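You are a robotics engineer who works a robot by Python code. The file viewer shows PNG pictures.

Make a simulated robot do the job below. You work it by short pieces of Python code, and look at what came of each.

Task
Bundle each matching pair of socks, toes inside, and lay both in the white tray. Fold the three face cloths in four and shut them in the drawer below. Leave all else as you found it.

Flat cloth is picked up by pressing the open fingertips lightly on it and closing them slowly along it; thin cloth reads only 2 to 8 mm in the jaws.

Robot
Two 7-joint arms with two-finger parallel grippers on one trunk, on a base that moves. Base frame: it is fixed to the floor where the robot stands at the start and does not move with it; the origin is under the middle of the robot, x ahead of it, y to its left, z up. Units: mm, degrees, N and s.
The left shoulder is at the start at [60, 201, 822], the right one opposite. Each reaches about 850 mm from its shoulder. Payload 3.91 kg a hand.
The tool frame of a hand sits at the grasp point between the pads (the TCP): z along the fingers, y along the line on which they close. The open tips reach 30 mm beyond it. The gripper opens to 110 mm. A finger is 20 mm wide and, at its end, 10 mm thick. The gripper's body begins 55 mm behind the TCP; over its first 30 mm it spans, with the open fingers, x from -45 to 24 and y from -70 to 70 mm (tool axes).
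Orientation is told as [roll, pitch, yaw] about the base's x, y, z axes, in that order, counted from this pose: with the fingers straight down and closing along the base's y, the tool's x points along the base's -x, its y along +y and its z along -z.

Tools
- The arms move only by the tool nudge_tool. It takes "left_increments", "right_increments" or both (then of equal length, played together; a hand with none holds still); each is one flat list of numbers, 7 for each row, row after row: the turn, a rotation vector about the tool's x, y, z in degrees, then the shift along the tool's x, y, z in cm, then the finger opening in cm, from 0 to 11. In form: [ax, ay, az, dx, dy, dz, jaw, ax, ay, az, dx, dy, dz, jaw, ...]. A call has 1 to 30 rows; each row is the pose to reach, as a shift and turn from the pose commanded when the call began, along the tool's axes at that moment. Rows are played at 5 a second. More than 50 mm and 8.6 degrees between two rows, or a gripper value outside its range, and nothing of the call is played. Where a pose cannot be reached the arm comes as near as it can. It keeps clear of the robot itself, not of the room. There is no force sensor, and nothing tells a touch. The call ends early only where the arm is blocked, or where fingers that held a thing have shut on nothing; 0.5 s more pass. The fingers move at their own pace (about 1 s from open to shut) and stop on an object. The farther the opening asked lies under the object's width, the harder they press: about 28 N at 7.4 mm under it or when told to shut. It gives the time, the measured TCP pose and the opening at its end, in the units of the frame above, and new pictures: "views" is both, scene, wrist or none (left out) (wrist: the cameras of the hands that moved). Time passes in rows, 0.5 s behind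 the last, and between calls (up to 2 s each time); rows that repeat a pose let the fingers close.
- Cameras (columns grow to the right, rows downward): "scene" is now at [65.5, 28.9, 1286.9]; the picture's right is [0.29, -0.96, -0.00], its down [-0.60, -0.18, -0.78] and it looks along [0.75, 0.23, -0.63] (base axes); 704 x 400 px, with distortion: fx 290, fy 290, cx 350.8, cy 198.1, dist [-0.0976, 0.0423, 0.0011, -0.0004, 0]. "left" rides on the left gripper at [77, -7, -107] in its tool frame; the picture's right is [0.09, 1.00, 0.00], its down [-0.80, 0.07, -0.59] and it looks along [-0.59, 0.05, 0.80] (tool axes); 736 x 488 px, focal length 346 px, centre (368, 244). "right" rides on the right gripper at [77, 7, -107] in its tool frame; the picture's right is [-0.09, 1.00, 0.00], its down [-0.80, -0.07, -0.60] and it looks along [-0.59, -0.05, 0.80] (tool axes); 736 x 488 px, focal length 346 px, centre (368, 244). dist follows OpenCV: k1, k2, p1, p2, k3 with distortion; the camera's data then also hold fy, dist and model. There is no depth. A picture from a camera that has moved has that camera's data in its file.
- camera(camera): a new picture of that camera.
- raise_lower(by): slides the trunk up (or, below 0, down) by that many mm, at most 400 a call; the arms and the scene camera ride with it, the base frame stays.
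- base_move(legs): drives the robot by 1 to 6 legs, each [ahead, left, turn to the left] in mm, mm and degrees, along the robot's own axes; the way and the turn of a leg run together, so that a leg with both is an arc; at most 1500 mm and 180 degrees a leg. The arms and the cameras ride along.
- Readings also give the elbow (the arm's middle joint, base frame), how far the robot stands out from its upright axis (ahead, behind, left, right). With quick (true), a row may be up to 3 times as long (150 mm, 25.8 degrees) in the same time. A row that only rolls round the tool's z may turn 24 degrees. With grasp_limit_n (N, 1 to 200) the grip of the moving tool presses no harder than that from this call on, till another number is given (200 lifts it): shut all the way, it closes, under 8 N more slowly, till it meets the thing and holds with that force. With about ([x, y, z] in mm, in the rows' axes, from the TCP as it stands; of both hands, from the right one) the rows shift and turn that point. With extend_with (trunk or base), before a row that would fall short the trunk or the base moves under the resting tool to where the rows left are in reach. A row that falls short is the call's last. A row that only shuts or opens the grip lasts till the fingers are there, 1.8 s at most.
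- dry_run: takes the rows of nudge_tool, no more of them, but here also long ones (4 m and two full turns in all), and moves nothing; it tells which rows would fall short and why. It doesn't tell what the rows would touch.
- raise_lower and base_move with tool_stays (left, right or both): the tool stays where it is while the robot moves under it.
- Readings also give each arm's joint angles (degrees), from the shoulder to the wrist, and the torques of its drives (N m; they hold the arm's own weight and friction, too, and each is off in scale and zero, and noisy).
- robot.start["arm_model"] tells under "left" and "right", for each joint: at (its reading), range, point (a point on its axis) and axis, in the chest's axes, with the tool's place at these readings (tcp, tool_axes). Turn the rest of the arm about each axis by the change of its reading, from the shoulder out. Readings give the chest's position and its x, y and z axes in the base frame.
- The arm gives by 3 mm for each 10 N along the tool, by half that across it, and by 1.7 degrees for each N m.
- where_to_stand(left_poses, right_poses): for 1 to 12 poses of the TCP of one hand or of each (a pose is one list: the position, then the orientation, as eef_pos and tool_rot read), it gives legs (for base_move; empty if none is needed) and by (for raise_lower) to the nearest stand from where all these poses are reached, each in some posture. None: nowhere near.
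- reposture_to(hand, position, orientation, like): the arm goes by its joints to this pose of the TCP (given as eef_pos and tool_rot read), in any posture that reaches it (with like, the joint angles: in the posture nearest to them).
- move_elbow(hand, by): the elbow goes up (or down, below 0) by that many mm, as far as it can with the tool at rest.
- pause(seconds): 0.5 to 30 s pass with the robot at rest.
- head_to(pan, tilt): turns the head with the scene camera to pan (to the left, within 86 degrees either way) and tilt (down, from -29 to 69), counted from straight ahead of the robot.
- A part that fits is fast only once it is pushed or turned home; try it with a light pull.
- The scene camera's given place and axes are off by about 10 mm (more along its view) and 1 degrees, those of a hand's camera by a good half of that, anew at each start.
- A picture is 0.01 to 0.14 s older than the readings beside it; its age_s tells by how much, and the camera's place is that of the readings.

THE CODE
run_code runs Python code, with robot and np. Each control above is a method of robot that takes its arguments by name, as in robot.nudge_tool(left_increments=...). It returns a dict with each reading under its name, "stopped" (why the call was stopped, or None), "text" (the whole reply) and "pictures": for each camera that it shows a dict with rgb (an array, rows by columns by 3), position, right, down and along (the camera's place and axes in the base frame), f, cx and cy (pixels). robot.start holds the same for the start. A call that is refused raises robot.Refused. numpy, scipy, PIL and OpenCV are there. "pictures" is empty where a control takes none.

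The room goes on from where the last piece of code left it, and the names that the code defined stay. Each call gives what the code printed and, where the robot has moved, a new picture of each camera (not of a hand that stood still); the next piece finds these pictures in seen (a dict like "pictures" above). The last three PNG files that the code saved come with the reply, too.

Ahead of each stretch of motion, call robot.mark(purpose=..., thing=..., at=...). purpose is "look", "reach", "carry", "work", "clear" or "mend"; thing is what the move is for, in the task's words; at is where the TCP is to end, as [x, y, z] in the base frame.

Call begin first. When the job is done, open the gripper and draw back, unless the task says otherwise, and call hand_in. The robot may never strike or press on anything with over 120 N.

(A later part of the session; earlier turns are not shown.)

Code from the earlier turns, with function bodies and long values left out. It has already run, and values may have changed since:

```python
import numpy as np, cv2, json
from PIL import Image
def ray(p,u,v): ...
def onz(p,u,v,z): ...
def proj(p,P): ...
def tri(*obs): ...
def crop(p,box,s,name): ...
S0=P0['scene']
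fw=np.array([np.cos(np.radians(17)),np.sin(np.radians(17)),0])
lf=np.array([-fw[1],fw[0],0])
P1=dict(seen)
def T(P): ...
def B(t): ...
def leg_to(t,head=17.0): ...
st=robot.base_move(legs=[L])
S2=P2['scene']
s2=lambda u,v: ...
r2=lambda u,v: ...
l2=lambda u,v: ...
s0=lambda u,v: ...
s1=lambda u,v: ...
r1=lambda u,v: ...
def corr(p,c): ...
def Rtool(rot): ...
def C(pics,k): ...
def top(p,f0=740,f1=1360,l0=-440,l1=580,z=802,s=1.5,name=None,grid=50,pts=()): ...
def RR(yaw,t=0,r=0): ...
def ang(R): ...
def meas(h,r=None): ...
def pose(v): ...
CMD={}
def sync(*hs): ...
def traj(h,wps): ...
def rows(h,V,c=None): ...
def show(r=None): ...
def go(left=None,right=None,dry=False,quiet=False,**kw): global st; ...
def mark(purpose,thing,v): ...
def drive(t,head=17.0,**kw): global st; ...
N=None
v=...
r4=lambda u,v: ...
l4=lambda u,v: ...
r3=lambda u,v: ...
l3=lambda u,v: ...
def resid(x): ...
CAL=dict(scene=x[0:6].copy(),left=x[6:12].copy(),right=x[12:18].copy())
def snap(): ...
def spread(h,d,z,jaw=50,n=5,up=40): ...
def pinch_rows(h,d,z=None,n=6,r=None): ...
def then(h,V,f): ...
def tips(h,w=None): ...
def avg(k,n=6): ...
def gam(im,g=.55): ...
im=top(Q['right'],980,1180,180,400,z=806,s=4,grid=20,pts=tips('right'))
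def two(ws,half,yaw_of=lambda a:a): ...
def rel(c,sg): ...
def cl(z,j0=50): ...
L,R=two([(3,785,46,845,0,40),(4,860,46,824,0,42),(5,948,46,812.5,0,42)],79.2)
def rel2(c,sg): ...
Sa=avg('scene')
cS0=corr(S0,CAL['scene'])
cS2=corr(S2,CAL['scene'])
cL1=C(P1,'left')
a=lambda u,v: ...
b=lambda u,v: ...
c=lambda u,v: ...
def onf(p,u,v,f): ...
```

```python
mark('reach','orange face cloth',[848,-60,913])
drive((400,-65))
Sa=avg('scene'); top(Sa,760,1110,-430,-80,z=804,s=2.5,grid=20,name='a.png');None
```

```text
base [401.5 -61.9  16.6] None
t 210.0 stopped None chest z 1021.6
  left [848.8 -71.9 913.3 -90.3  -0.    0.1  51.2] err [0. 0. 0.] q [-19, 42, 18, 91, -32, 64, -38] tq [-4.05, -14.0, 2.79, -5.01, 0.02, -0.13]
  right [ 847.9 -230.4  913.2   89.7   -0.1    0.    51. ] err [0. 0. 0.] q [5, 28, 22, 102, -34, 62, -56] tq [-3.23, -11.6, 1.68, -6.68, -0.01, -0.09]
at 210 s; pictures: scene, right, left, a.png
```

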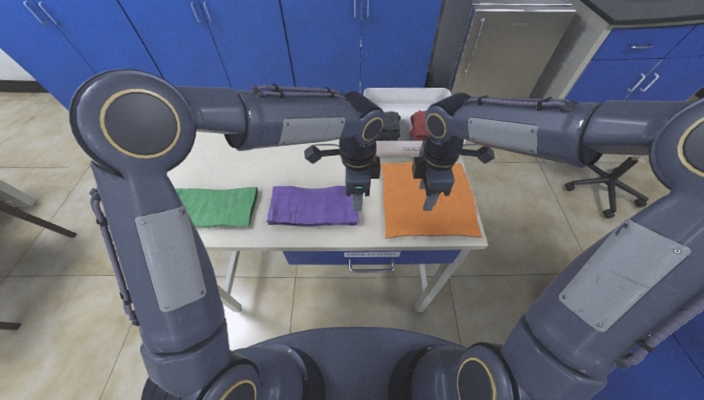

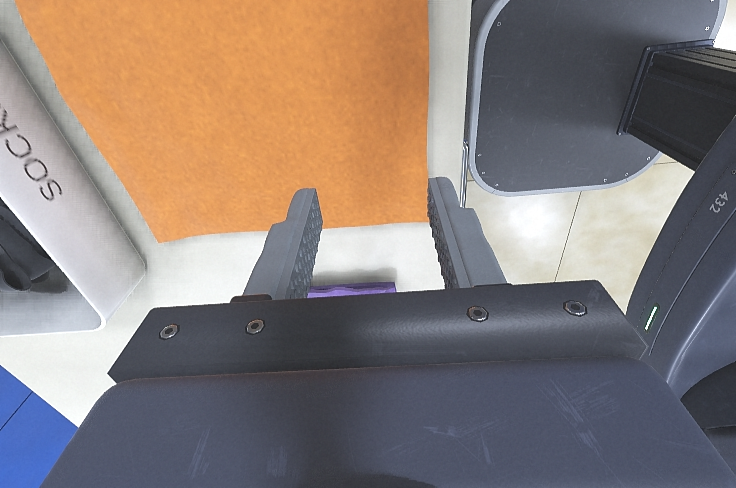

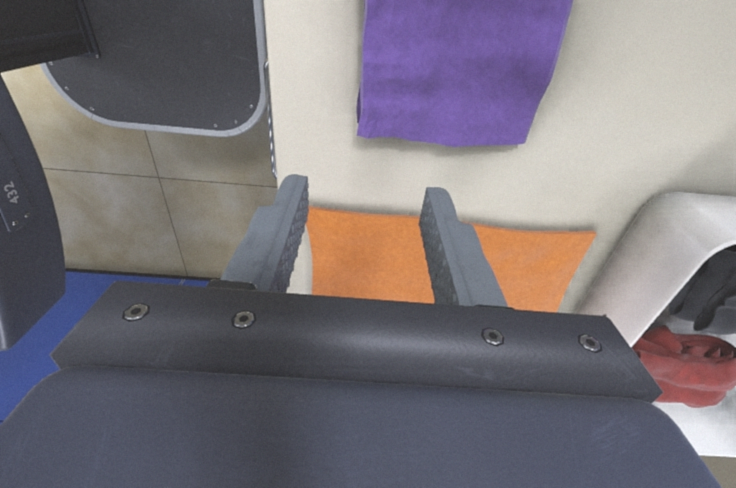

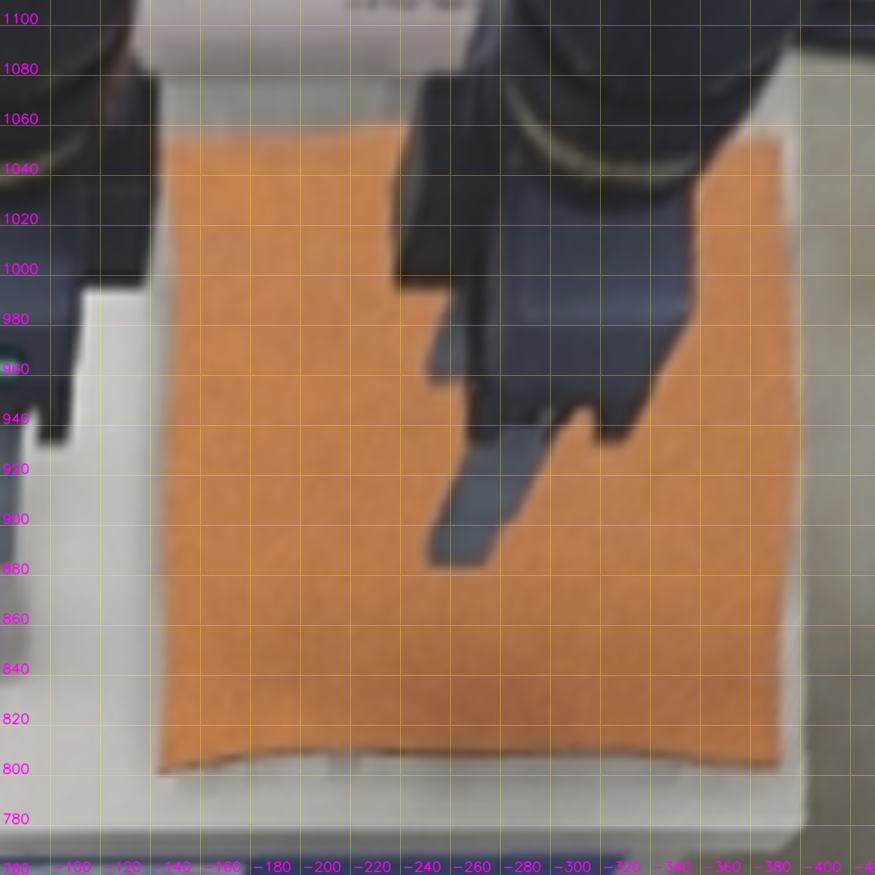

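```python
mark('reach','orange face cloth',[930,-191,830])
L=[(9,[930,-191,830,-90,0,0,50])]; R=[(9,[930,-350,830,90,0,0,50])]
go(L,R,dry=True); go(L,R)
Q=snap()
Image.fromarray(np.hstack([top(Q[h],780,1080,-425,-115,z=804,s=2.5,grid=20,pts=tips(h)) for h in ('left','right')])).save('a.png')
```

```text
left 9 rows, max step [27.6  0.1]
right 9 rows, max step [27.8  0.1]
every row is in reach
t 212.2 stopped None chest z 1021.6
  left [ 930.2 -191.4  829.7  -90.3   -0.1    0.    51.2] err [ 0.2 -0.4 -0.3] q [-27, 70, 16, 58, -34, 69, -39] tq [-4.73, -19.11, 2.42, -4.77, 0.03, -0.14]
  right [ 929.8 -350.8  830.1   89.7   -0.1    0.1   51. ] err [-0.2 -0.8  0.1] q [18, 42, 16, 86, -38, 58, -74] tq [-4.27, -16.47, 1.78, -6.03, -0.07, -0.16]
at 212 s; pictures: scene, right, left, a.png
```

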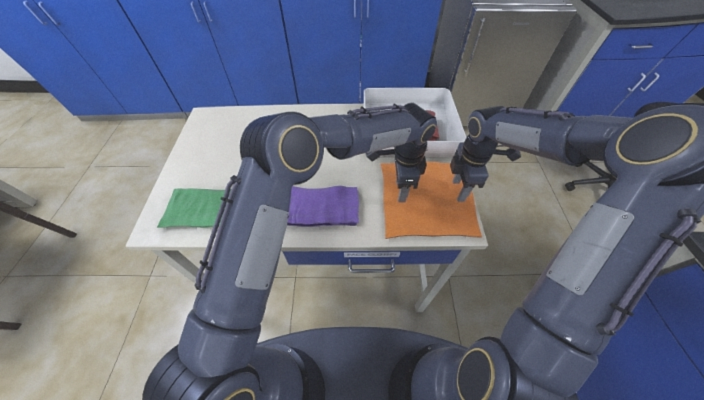

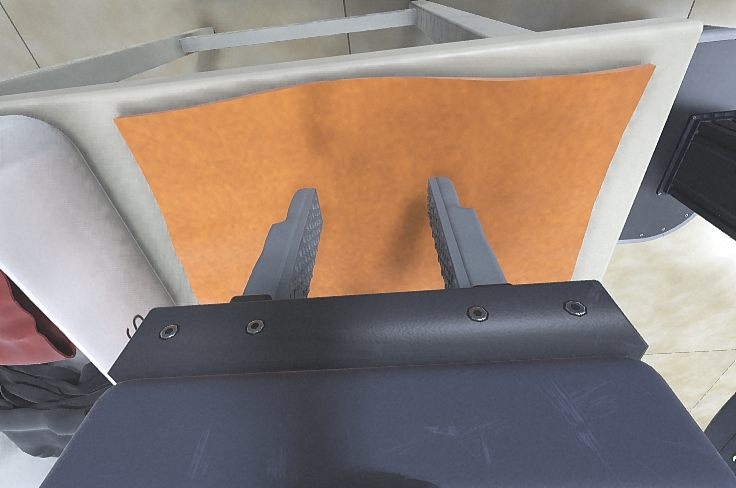

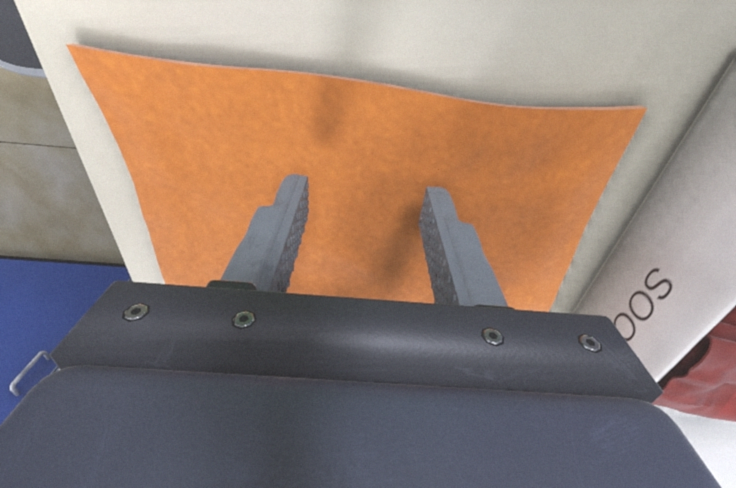

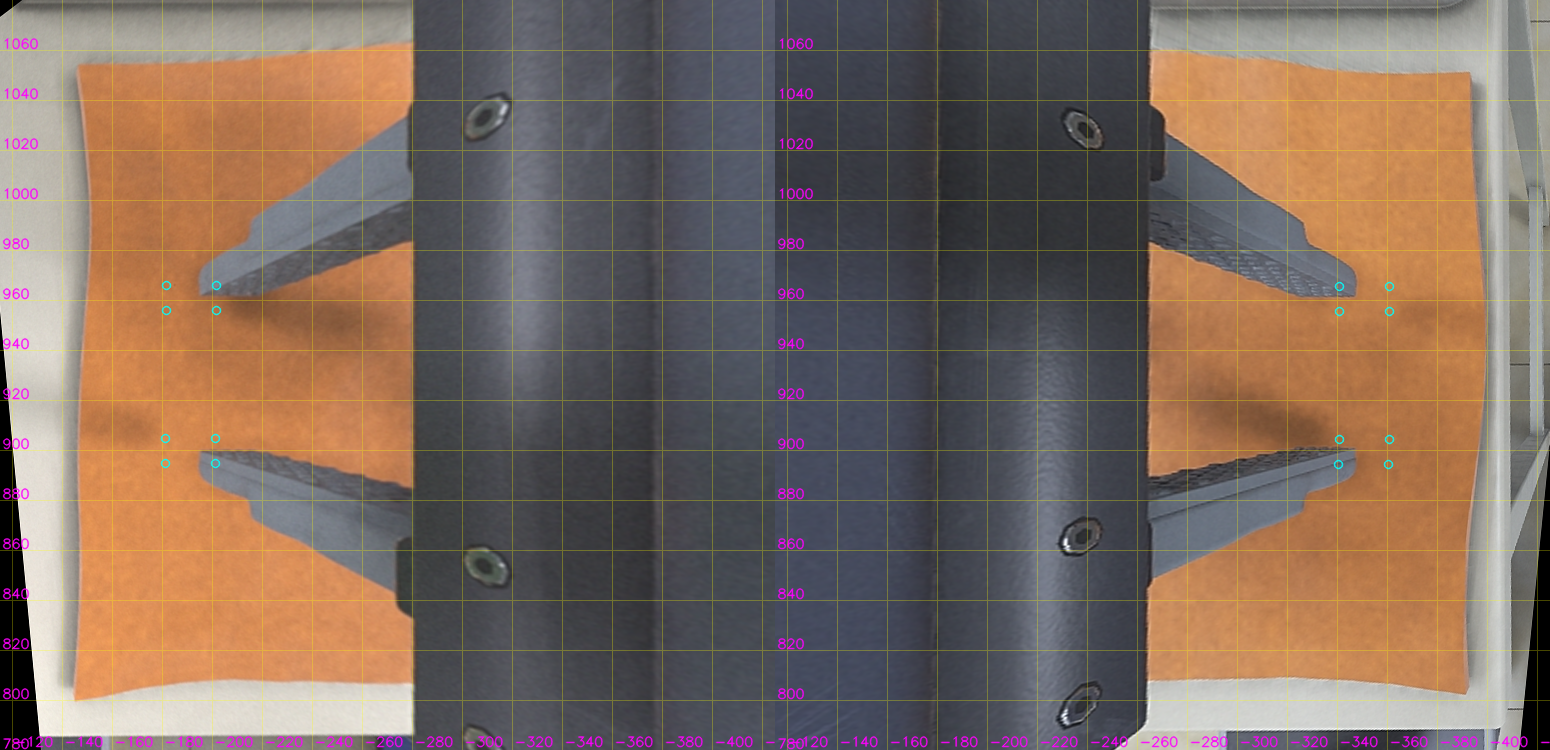

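```python
mark('reach','orange face cloth',[929,-191,803])
go([(4,[929.3,-191,800.5]),(1,[])]+cl(800.8),[(4,[928.2,-349.5,800.2]),(1,[])]+cl(800.5))
if min(st['left_opening'],st['right_opening'])>4.5:
    mark('work','orange face cloth',[968,-167,925])
    L,R=two([(5,932,-264,895,-.3,-3),(6,968,-246,924,0,-27)],79.2)
    go(L,R)
```

```text
t 219.8 stopped None chest z 1021.6
  left [ 930.4 -191.2  803.7  -89.7    0.3    0.2    7. ] err [ 1.1 -0.2  2.9] q [-27, 72, 15, 58, -34, 66, -38] tq [-4.55, -15.33, 2.03, -3.18, 0.32, 0.2]
  right [ 929.1 -349.5  803.6   89.9    0.1   -0.2    6.9] err [ 0.9 -0.   3.1] q [18, 44, 15, 87, -39, 54, -73] tq [-3.4, -12.53, 1.21, -4.11, 0.09, -0.03]
t 222.5 stopped None chest z 1021.6
  left [ 967.7 -167.   924.   -89.9   -0.    26.9    4.2] err [-0.3 -0.2  0. ] q [-36, 53, 5, 76, -49, 51, -24] tq [-4.35, -16.83, 1.46, -5.86, -0.5, -0.36]
  right [ 968.1 -324.9  924.    90.     0.1  -27.     4.2] err [0.1 0.3 0.3] q [14, 26, 16, 100, -46, 34, -62] tq [-2.66, -13.38, 1.75, -7.77, -0.07, -0.42]
at 223 s; pictures: scene, right, left
```

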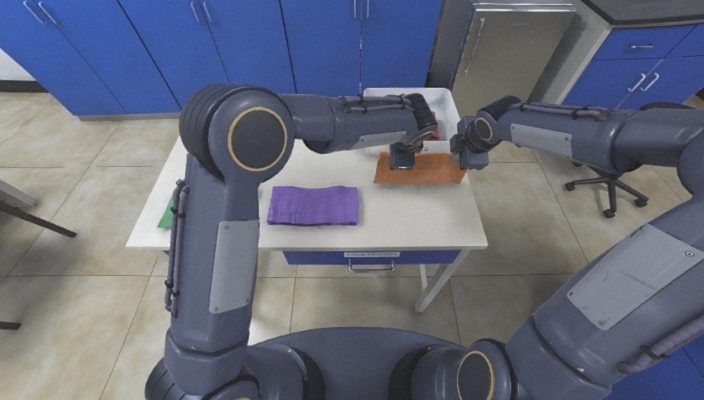

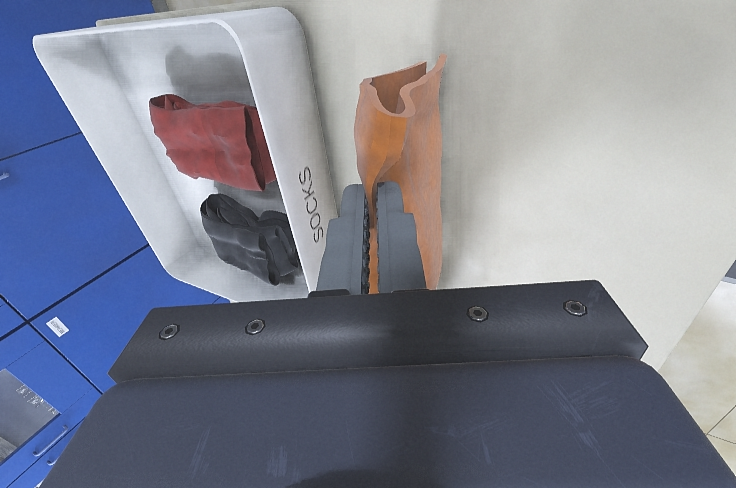

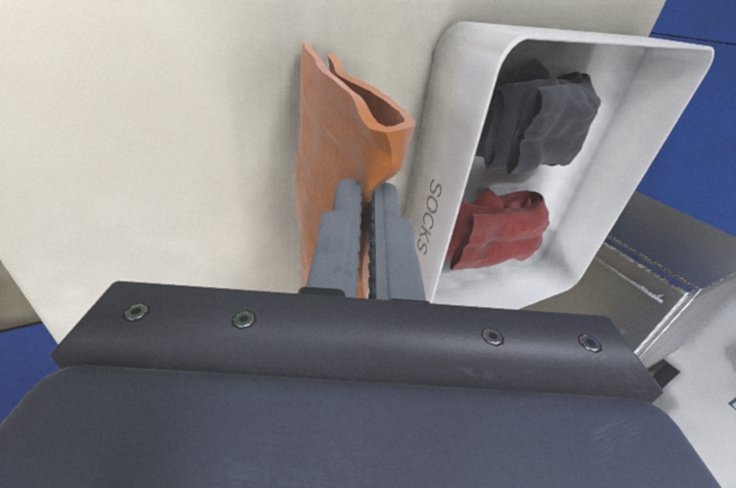

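```python
mark('work','orange face cloth',[846,-167,813])
L,R=two([(3,942,-246,900,0,-33),(3,899,-246,860,0,-37),(3,860,-246,827,0,-40),(2,846,-246,813.2,0,-42)],79.2)
r=go(L,R,dry=True)
if 'every row' in r['text']: go(L,R)
```

```text
left 11 rows, max step [21.6  2.5]
right 11 rows, max step [21.6  2.5]
every row is in reach
t 225.5 stopped None chest z 1021.7
  left [ 845.6 -166.9  812.8  -90.1   -0.    42.     4.3] err [-0.4 -0.1 -0.4] q [-64, 61, -16, 109, -91, 30, 48] tq [-2.37, -13.94, -1.53, -3.22, -0.25, 0.5]
  right [ 845.7 -325.3  812.9   89.9    0.2  -41.9    4.2] err [-0.3 -0.1 -0. ] q [38, 33, 25, 138, -159, 36, 38] tq [-2.41, -11.2, 1.69, -3.25, -0.22, 0.36]
at 225 s; pictures: scene, right, left
```

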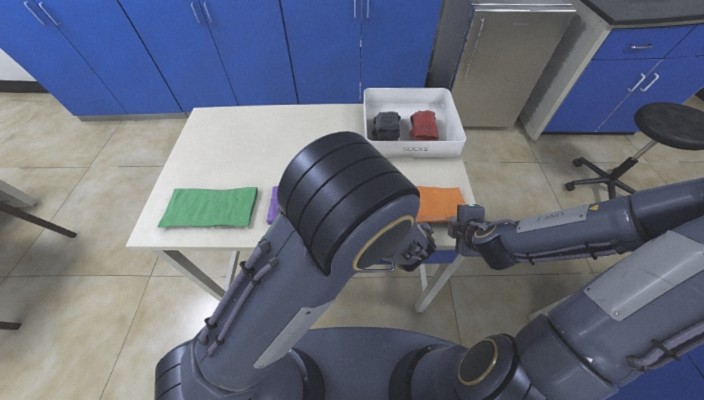

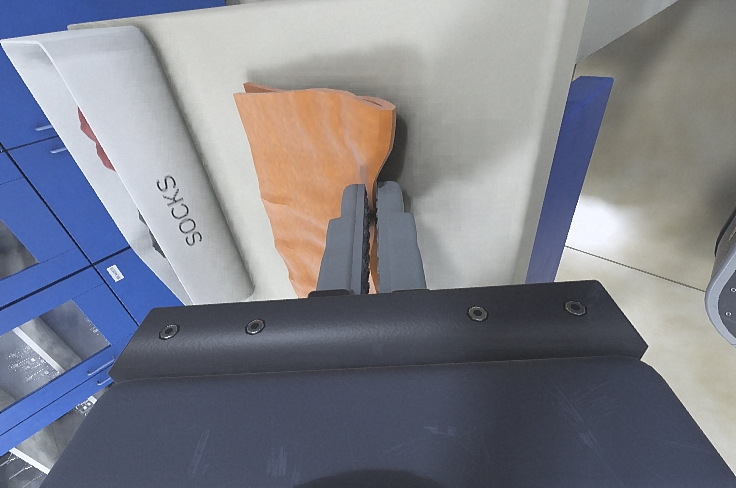

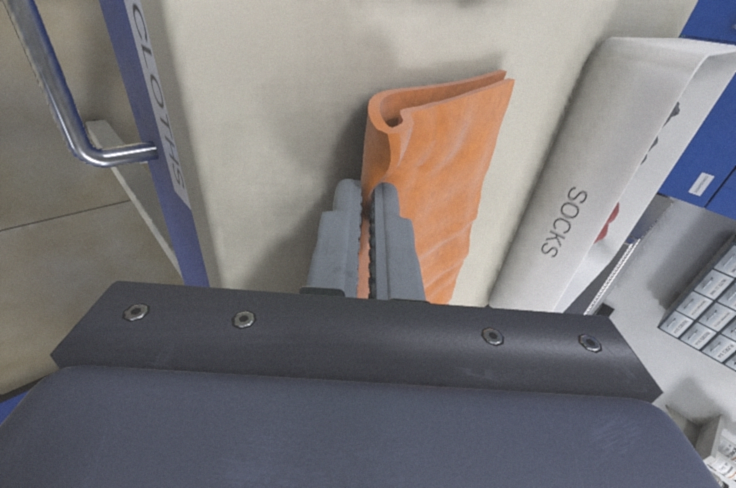

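```python
Q6=snap(); print(T(st['right_elbow']),T(st['left_elbow']))
def rel3(c,sg,end):
    f,l,z=c[:3]
    return [(2,[f+7,l,z+7.5,N,N,N,28]),(1,[]),(3,[f-30,l,z+14,N,N,sg*36,28]),(4,[f-34,l,z+60,N,N,sg*12,36]),end]
mark('clear','orange face cloth',[850,-40,925])
L=rel3(CMD['left'],1,(6,[850,-60,925,-65,0,0,50])); R=rel3(CMD['right'],-1,(6,[850,-300,925,90,0,6,34]))
r=go(L,R,dry=True)
if 'every row' in r['text']: go(L,R)
print(T(st['right_elbow']),T(st['left_elbow']))
```

```text
[ 603.6 -471.1 1251. ] [ 593.   -57.9 1266.1]
left 16 rows, max step [29.9  7.1]
right 16 rows, max step [16.9  7.1]
every row is in reach
t 229.9 stopped None chest z 1021.6
  left [850.  -59.6 925.1 -65.2  -0.   -0.1  50.3] err [-0.   0.4  0.1] q [-22, 39, 12, 92, -27, 64, -18] tq [-4.4, -12.97, 2.89, -5.75, 0.15, 0.04]
  right [ 850.  -299.9  925.    90.     0.2    6.2   33.1] err [ 0.   0.1 -0. ] q [9, 27, 16, 96, -28, 70, -71] tq [-3.39, -12.36, 1.6, -6.39, 0.08, 0.02]
[ 609.3 -394.4 1297. ] [ 658.   148.1 1297. ]
at 230 s; pictures: scene, right, left
```

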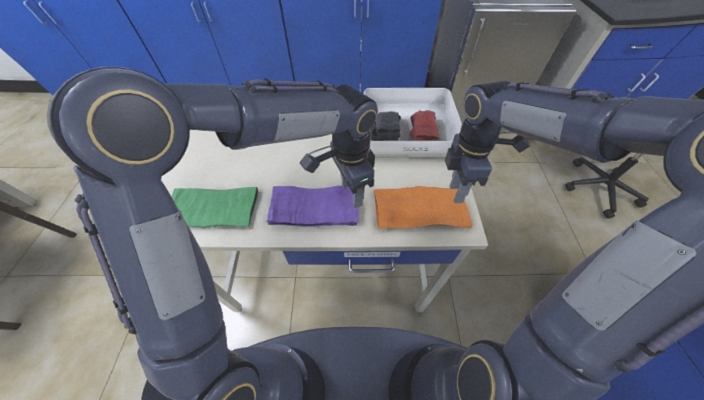

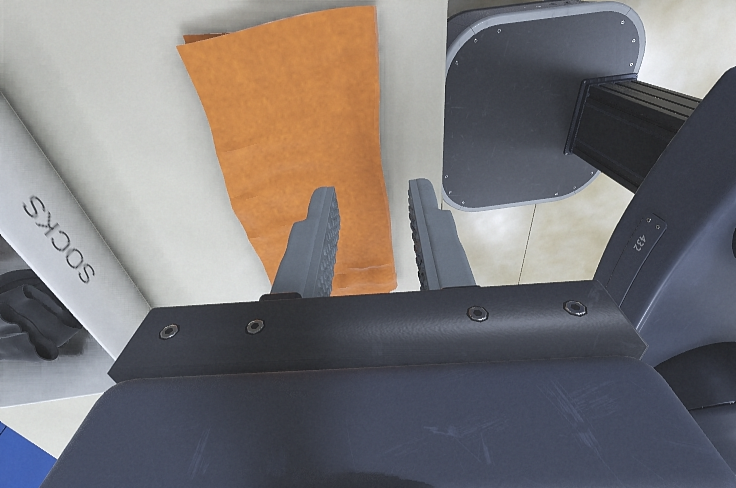

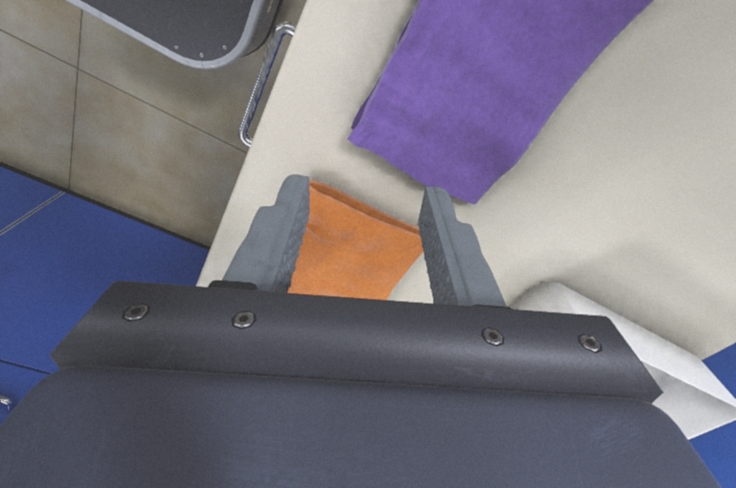

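```python
Q7=snap(); Sa=avg('scene')
def plane(p,a,b):
    o,d1=ray(p,*a); _,d2=ray(p,*b); n=np.cross(d1,d2); n/=np.linalg.norm(n); return n,n@o
crop(Q6['left'],(0,0,220,200),4,'a.png'); crop(Q7['left'],(210,0,330,170),5,'b.png'); crop(Sa,(330,240,420,285),12,'c.png')
pl=[plane(Q6['left'],(20,0),(72,130)),plane(Q7['left'],(277,40),(247,125))]
for l in (-70,-112,-155):
    A=np.array([pl[0][0],pl[1][0],lf]); print(T(np.linalg.solve(A,[pl[0][1],pl[1][1],l])))
print(onf(Q6['left'],157,152,790),onf(Q7['left'],244,140,757),onf(Q7['left'],284,28,757),onf(Sa,371,270,756))
```

```text
[756.4 -70.  701.4]
[ 756.4 -112.   696.4]
[ 756.3 -155.   691.4]
[ 790.  -177.6  693. ] [ 757.  -184.3  678.7] [757.  -57.4 692.4] [ 756.  -111.4  702.4]
at 230 s; pictures: a.png, b.png, c.png
```

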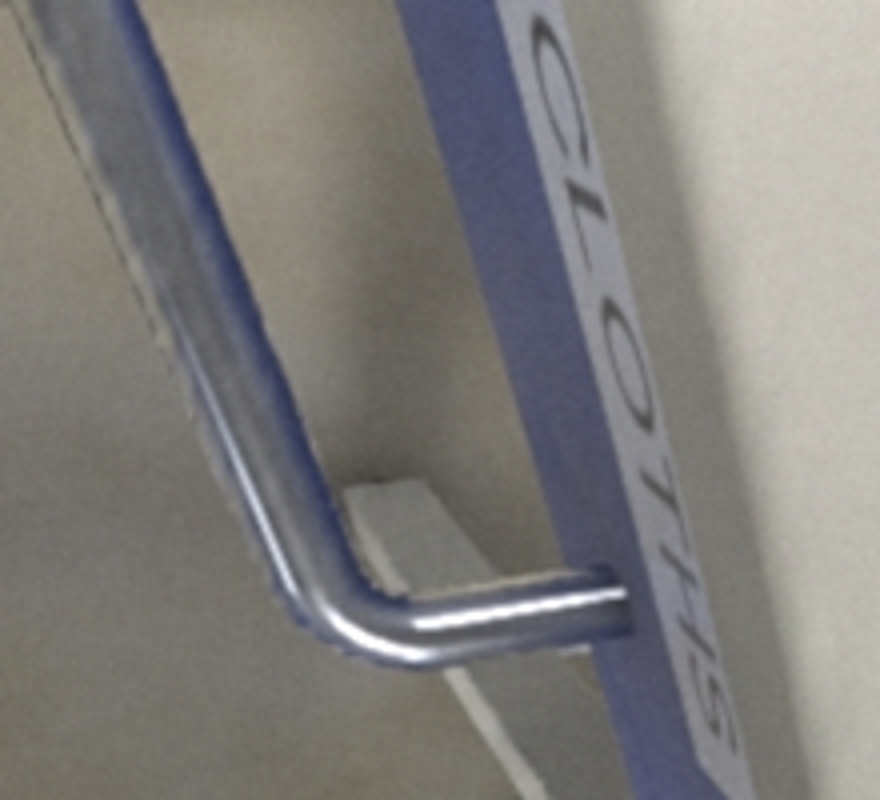

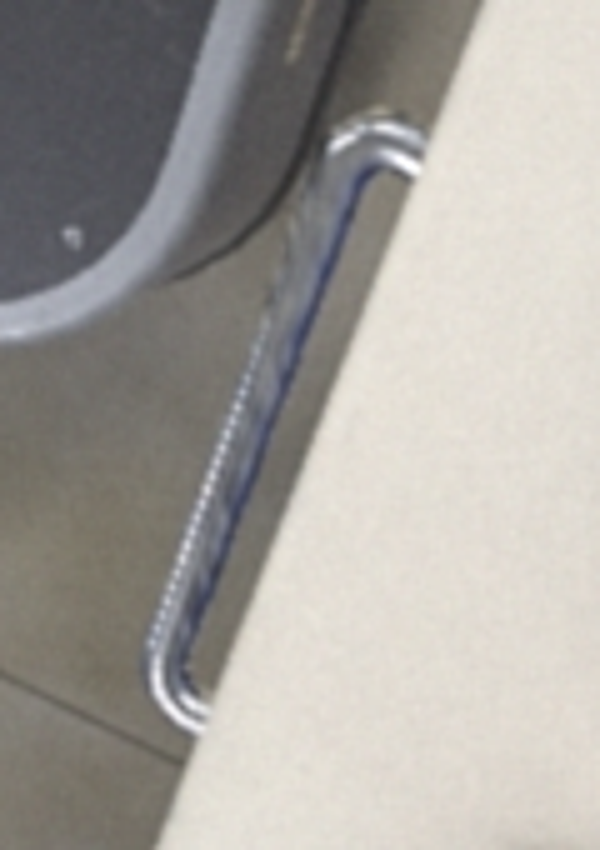

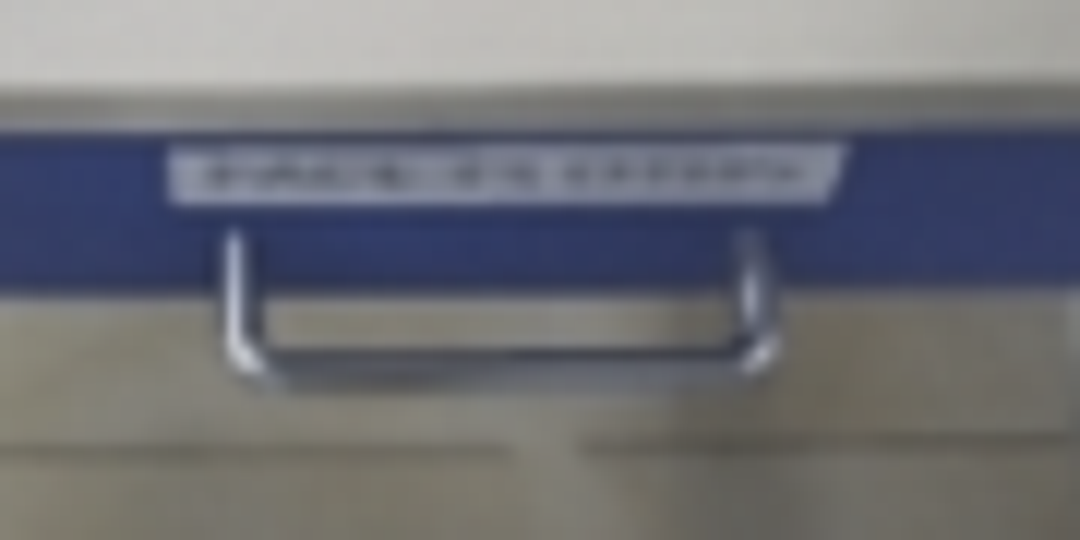

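```python
mark('reach','drawer',[704,-258,925])
drive((255,-20))
def bar(f,th,back=0,jaw=34,l=-114,sg=-1,yaw=90,deep=12):
    d=deep-back; return [f+d*np.sin(np.radians(th)),l,696-d*np.cos(np.radians(th)),yaw,0,sg*th,jaw]
R=[(7,[680,-170,800,90,0,-28,34]),(5,bar(756,52,45)),(4,bar(756,52)),(4,bar(700,48)),(8,bar(556,25))]
go(right=R,dry=True)
L=[(7,[680,-70,800,-85,0,28,34]),(5,bar(756,52,45,sg=1,yaw=-90)),(4,bar(756,52,sg=1,yaw=-90)),(4,bar(700,48,sg=1,yaw=-90)),(8,bar(556,25,sg=1,yaw=-90))]
go(L,dry=True);None
```

```text
base [254.7 -24.7  17.1] None
t 231.8 stopped None chest z 1021.6
  left [703.3 -15.  925.1 -65.   -0.   -0.1  50.3] err [0. 0. 0.] q [-22, 39, 12, 92, -27, 64, -18] tq [-3.67, -12.81, 2.46, -5.6, 0.08, 0.01]
  right [ 704.7 -255.   924.9   90.2    0.1    6.    33.1] err [0. 0. 0.] q [9, 27, 16, 96, -28, 69, -71] tq [-3.4, -12.07, 1.26, -7.2, 0.11, 0.08]
right 28 rows, max step [30.4  6.4]
every row is in reach
left 28 rows, max step [27.6  6.6]
every row is in reach
at 232 s; pictures: scene, right, left
```

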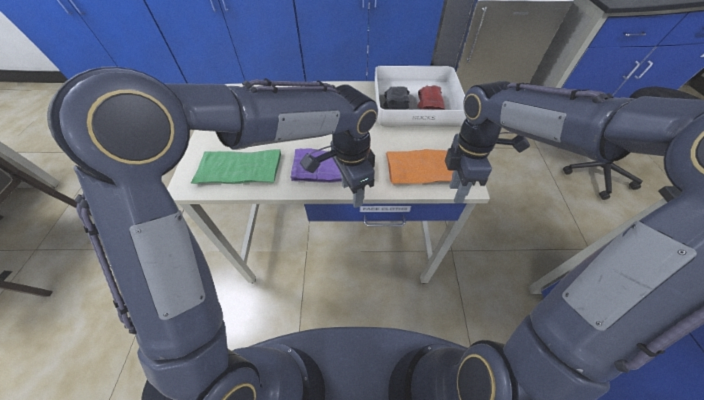

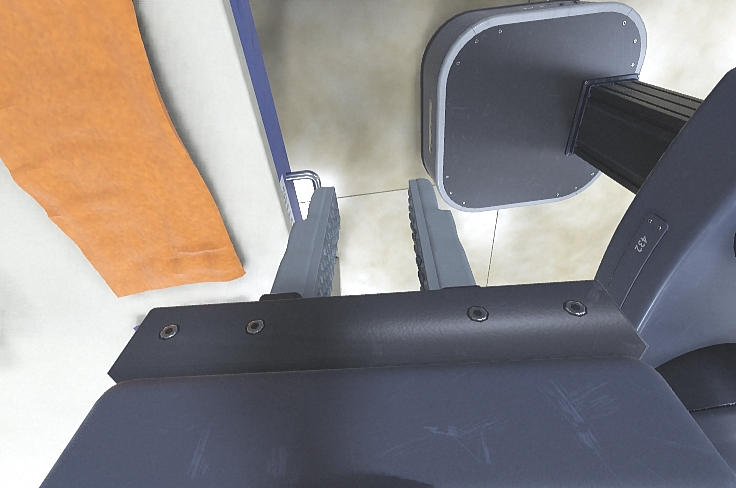

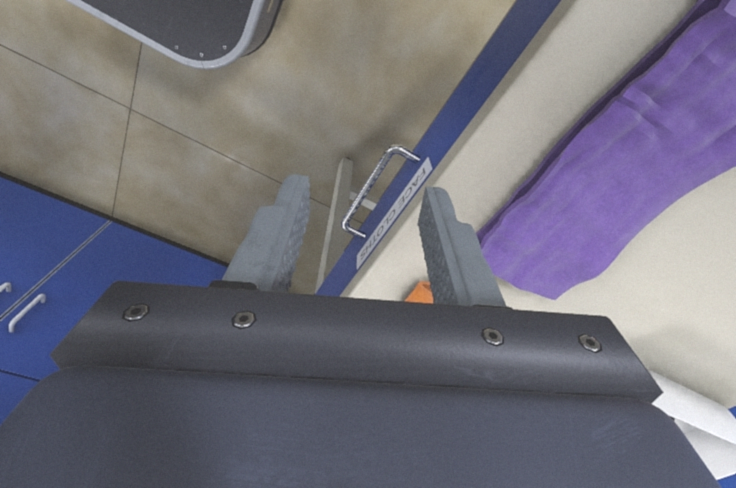

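```python
bl=lambda f,th,back=0,jaw=34:bar(f,th,back,jaw,sg=1,yaw=-90)
mark('reach','drawer',bl(756,52,42)[:3])
L=[(8,[685,-75,800,-85,0,28,34]),(7,bl(756,52,42))]
R=[(15,[893,-247,880,0,0,0,56])]
go(L,R,dry=True); go(L,R)
Q=snap()
v=meas('left'); Rl=RR(*v[3:6]); im=Q['left']['rgb'].copy()
for l in np.linspace(-170,-58,8): cv2.circle(im,tuple(proj(Q['left'],B([756,l,696]))[0].round().astype(int).tolist()),2,(255,0,0),-1)
Image.fromarray(im[:320,200:540]).resize((1020,960),Image.BICUBIC).save('a.png')
top(Q['right'],800,1000,-400,-100,z=808,s=3.5,grid=20,name='b.png',pts=tips('right'));None
```

```text
left 15 rows, max step [24.2  5.7]
right 15 rows, max step [19.  9.]
every row is in reach
right 15 rows, max step [19.  9.]
Traceback (most recent call last):
  File "code75", line 5, in <module>
    go(L,R,dry=True); go(L,R)
                      ~~^^^^^
  File "code11", line 45, in go
    st=robot.nudge_tool(**A,**kw)
Refused: row 7 steps farther than a row can; nothing moved
at 232 s; pictures: scene
```

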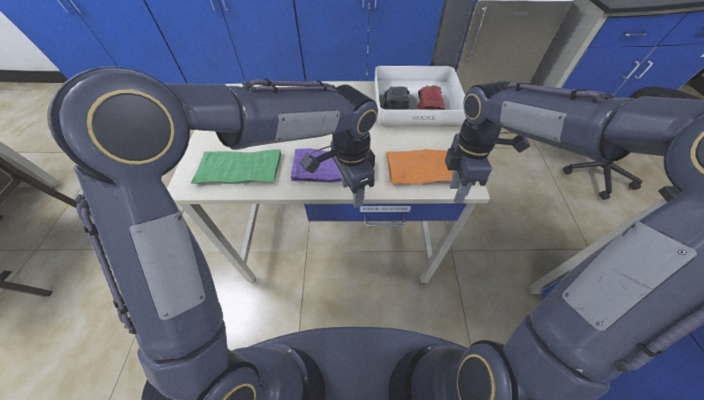

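```python
R=[(17,[893,-247,880,0,0,0,56])]
go(L,R)
Q=snap()
im=Q['left']['rgb'].copy()
for l in np.linspace(-170,-58,8): cv2.circle(im,tuple(proj(Q['left'],B([756,l,696]))[0].round().astype(int).tolist()),2,(255,0,0),-1)
Image.fromarray(im[:320,200:540]).resize((850,800),Image.BICUBIC).save('a.png')
top(Q['right'],800,1000,-400,-100,z=808,s=3.5,grid=20,name='b.png',pts=tips('right'));None
```

```text
t 235.5 stopped None chest z 1021.6
  left [ 732.4 -114.4  714.2  -90.    -0.1   52.    33.3] err [-0.  -0.4 -0.2] q [-62, 83, -20, 103, -118, 38, 82] tq [-2.74, -16.7, -2.07, -1.38, 0.04, 0.81]
  right [ 892.6 -247.1  879.5    0.1   -0.2   -0.2   54.2] err [-0.4 -0.1 -0.5] q [-3, 56, -4, 52, -18, 73, 6] tq [-5.12, -19.14, 0.32, -7.92, -0.08, -0.09]
at 235 s; pictures: scene, right, left, a.png, b.png
```

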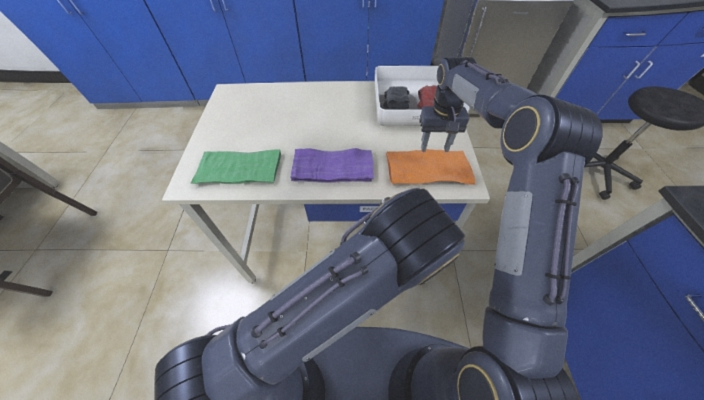

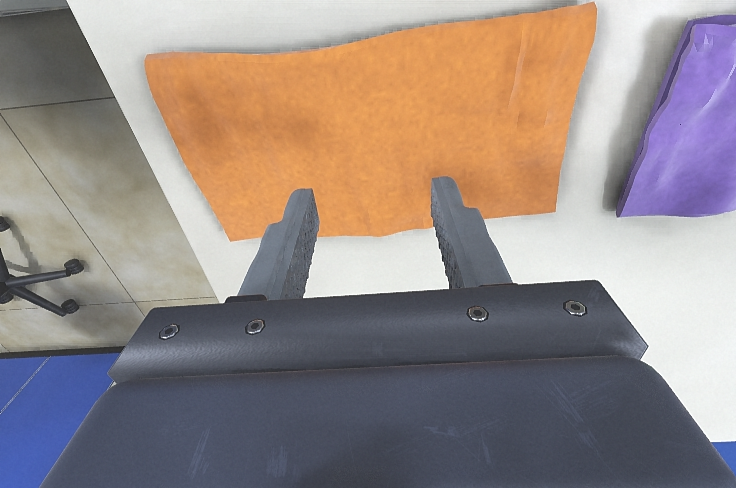

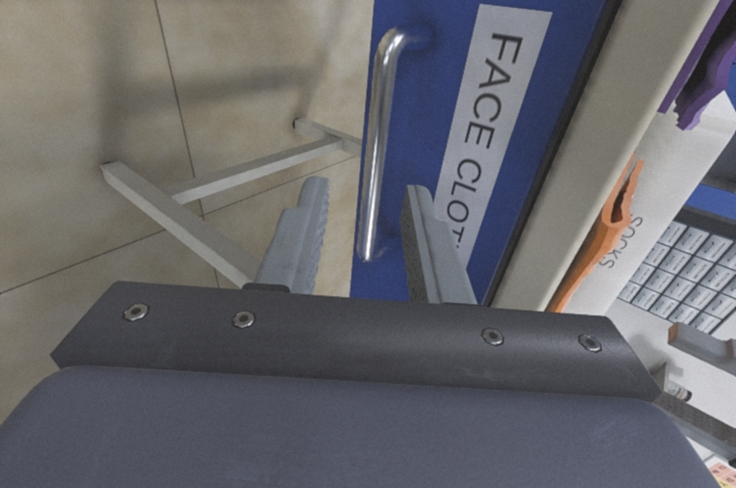

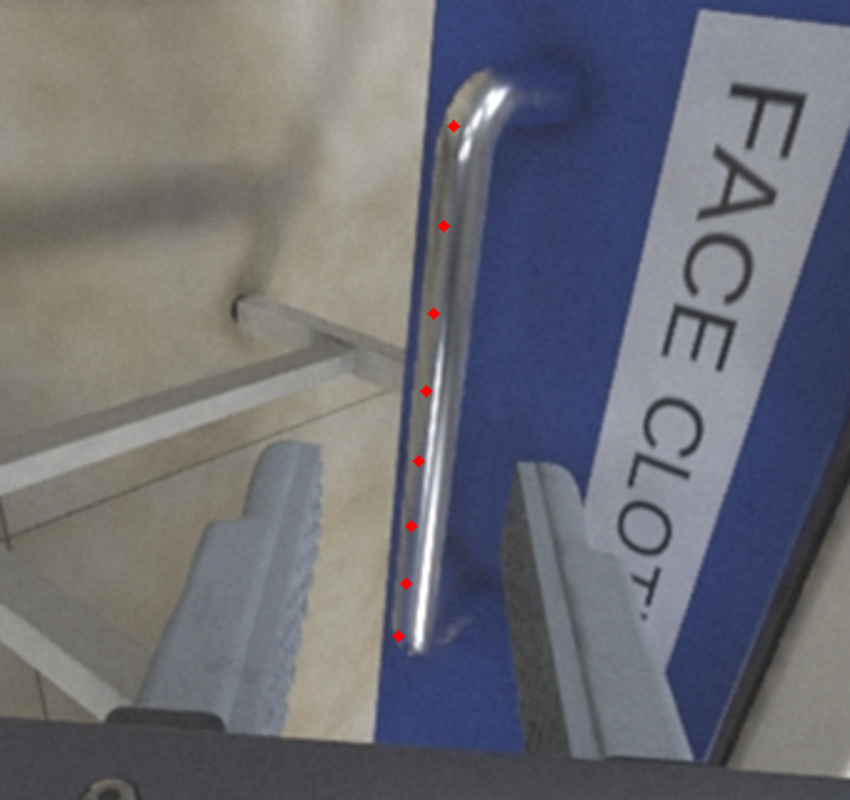

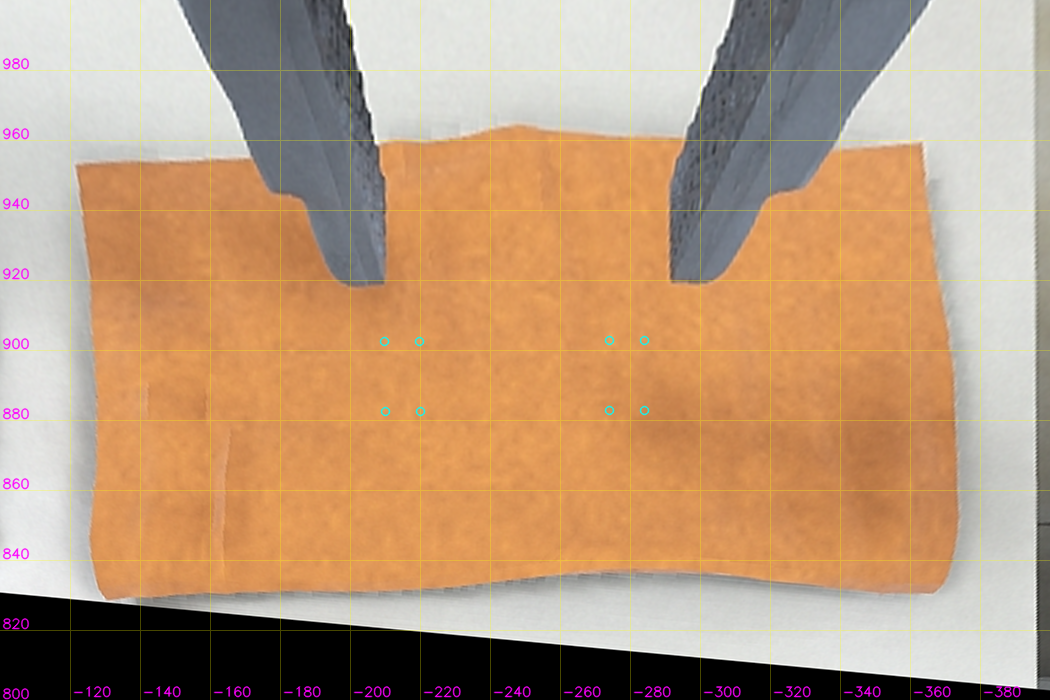

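```python
def bl(f,th,back=0,jaw=34,deep=13,z=698):
    d=deep-back; return [f+d*np.sin(np.radians(th)),-114,z-d*np.cos(np.radians(th)),-90,0,th,jaw]
mark('reach','drawer',bl(757.5,52)[:3])
go([(4,bl(757.5,52)),(1,[]),(1,[N,N,N,N,N,N,0])])
if 5<st['left_opening']<14:
    mark('work','drawer',bl(700,48)[:3])
    go([(6,bl(700,49,jaw=0))])
```

```text
t 237.5 stopped None chest z 1021.9
  left [ 768.2 -114.   691.3  -89.8    0.1   52.1    9.8] err [0.4 0.  1.3] q [-58, 87, -22, 96, -120, 36, 82] tq [-2.95, -15.39, -0.87, -0.83, -0.13, 0.25]
  right [ 892.9 -247.2  879.8    0.2   -0.1   -0.2   54.2] err [-0.1 -0.2 -0.2] q [-3, 56, -4, 52, -18, 73, 6] tq [-4.97, -18.45, 0.55, -8.32, 0.07, -0.02]
t 239.1 stopped None chest z 1021.2
  left [ 716.9 -114.1  690.9  -89.7    0.3   49.7    9.8] err [ 7.1 -0.1  1.4] q [-62, 86, -18, 103, -118, 38, 84] tq [-4.53, -12.8, 3.8, 3.44, 0.31, -1.66]
  right [ 893.3 -247.1  879.9    0.2   -0.1   -0.2   54.2] err [ 0.3 -0.1 -0.1] q [-3, 56, -4, 52, -18, 73, 6] tq [-5.19, -18.28, 0.66, -7.92, -0.02, -0.15]
at 239 s; pictures: scene, left
```

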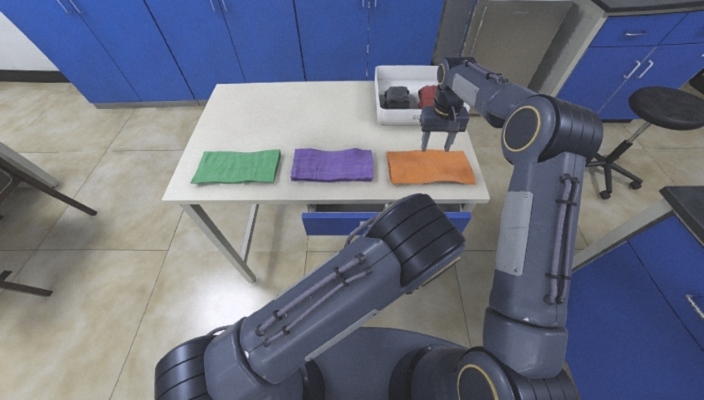

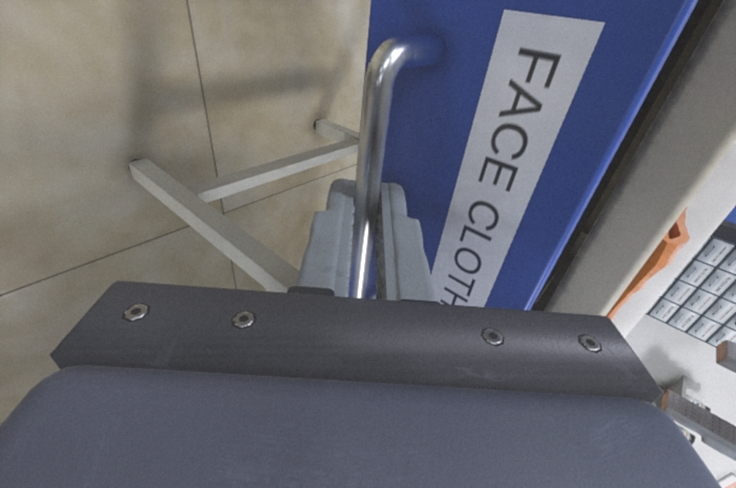

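```python
mark('work','drawer',bl(552,30)[:3])
w=[(10,bl(551,30,jaw=0))]
r=go(w,dry=True)
if 'every row' in r['text']: go(w)
print(T(st['left_elbow']))
```

```text
left 10 rows, max step [21.4  2.8]
left hand would fall short: row 6, 7, 8, 9, 10 (row 6: the arm would meet the robot's body; short by 5.0 mm and 1.0 degrees; the last pose is in reach with the trunk moved by -50.0 mm; with extend_with the robot looks for a place from which the rows are in reach)
[ 471.4  -92.9 1149. ]
at 239 s; pictures: scene
```

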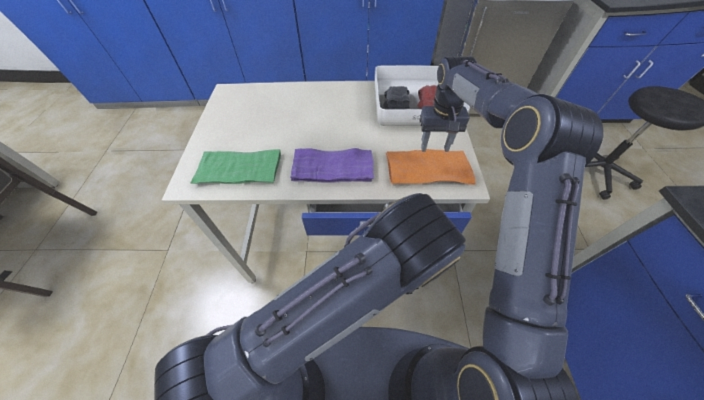

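```python
for w in ([(5,bl(640,28,jaw=0)),(6,bl(551,18,jaw=0))],[(5,bl(640,24,jaw=0)),(6,bl(551,12,jaw=0))],[(5,bl(640,28,jaw=0)),(6,bl(551,24,jaw=0))]):
    go(w,dry=True)
```

```text
left 11 rows, max step [19.   5.6]
every row is in reach
left 11 rows, max step [18.9  6.7]
every row is in reach
left 11 rows, max step [19.3  5.9]
every row is in reach
at 239 s; pictures: scene
```

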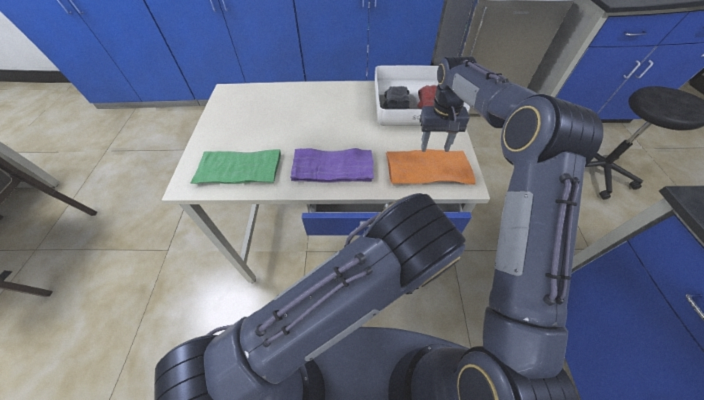

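```python
mark('work','drawer',bl(551,22)[:3])
go([(5,bl(640,28,jaw=0)),(6,bl(551,22,jaw=0))])
```

```text
t 241.6 stopped None chest z 1022.0
  left [ 563.3 -114.3  689.1  -89.4    0.2   23.5    9.8] err [ 7.5 -0.3  3.1] q [-68, 74, -11, 115, -95, 19, 67] tq [-3.27, -10.54, 5.64, 3.63, 0.58, -3.1]
  right [ 893.1 -247.2  879.8    0.2   -0.2   -0.2   54.2] err [ 0.1 -0.2 -0.2] q [-3, 56, -4, 52, -18, 73, 6] tq [-5.24, -18.3, 0.21, -7.94, 0.05, -0.04]
at 242 s; pictures: scene, left
```

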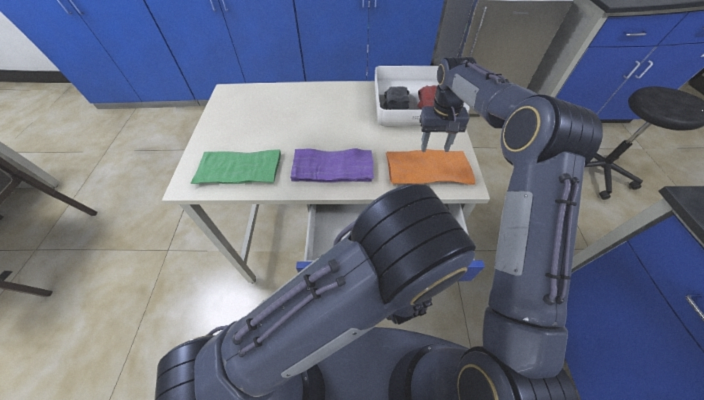

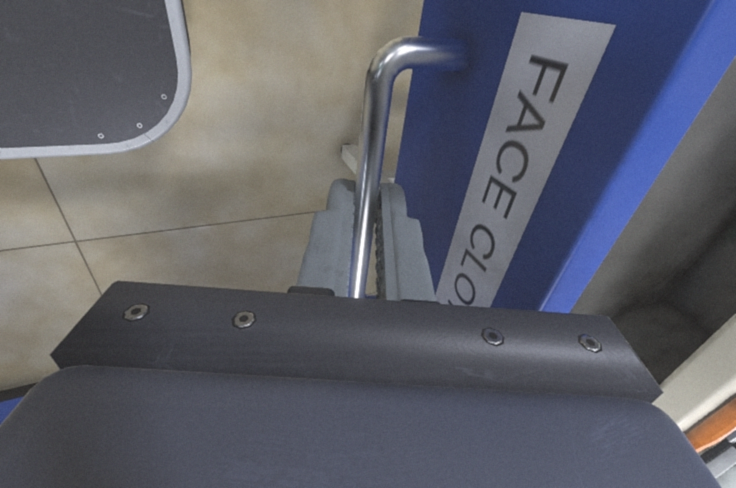

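```python
mark('clear','drawer',[897,337,880])
w=[(2,bl(558,22,jaw=0,z=699)),(2,bl(558,22,jaw=28,z=699)),(1,[]),(3,bl(558,20,back=45,jaw=28,z=699)),(5,[570,-90,850,-78,0,8,40]),(12,[830,270,905,-14,0,0,56]),(4,[897,337,880,0,0,0,56])]
r=go(w,dry=True)
if 'every row' in r['text']: go(w)
Q=snap(); Sa=avg('scene'); crop(Sa,(280,190,500,310),7,'a.png')
```

```text
left 29 rows, max step [47.1  6.2]
every row is in reach
t 249.3 stopped None chest z 1021.9
  left [897.4 337.2 880.2  -0.1  -0.   -0.2  54.9] err [0.4 0.2 0.2] q [10, 56, -3, 41, -17, 78, -9] tq [-6.51, -18.76, 1.06, -6.39, 0.1, 0.0]
  right [ 893.1 -246.1  880.2    0.2   -0.1   -0.3   54.2] err [0.1 0.9 0.2] q [-3, 56, -4, 52, -18, 73, 6] tq [-5.04, -18.32, 0.55, -7.84, 0.03, -0.08]
at 249 s; pictures: scene, left, a.png
```

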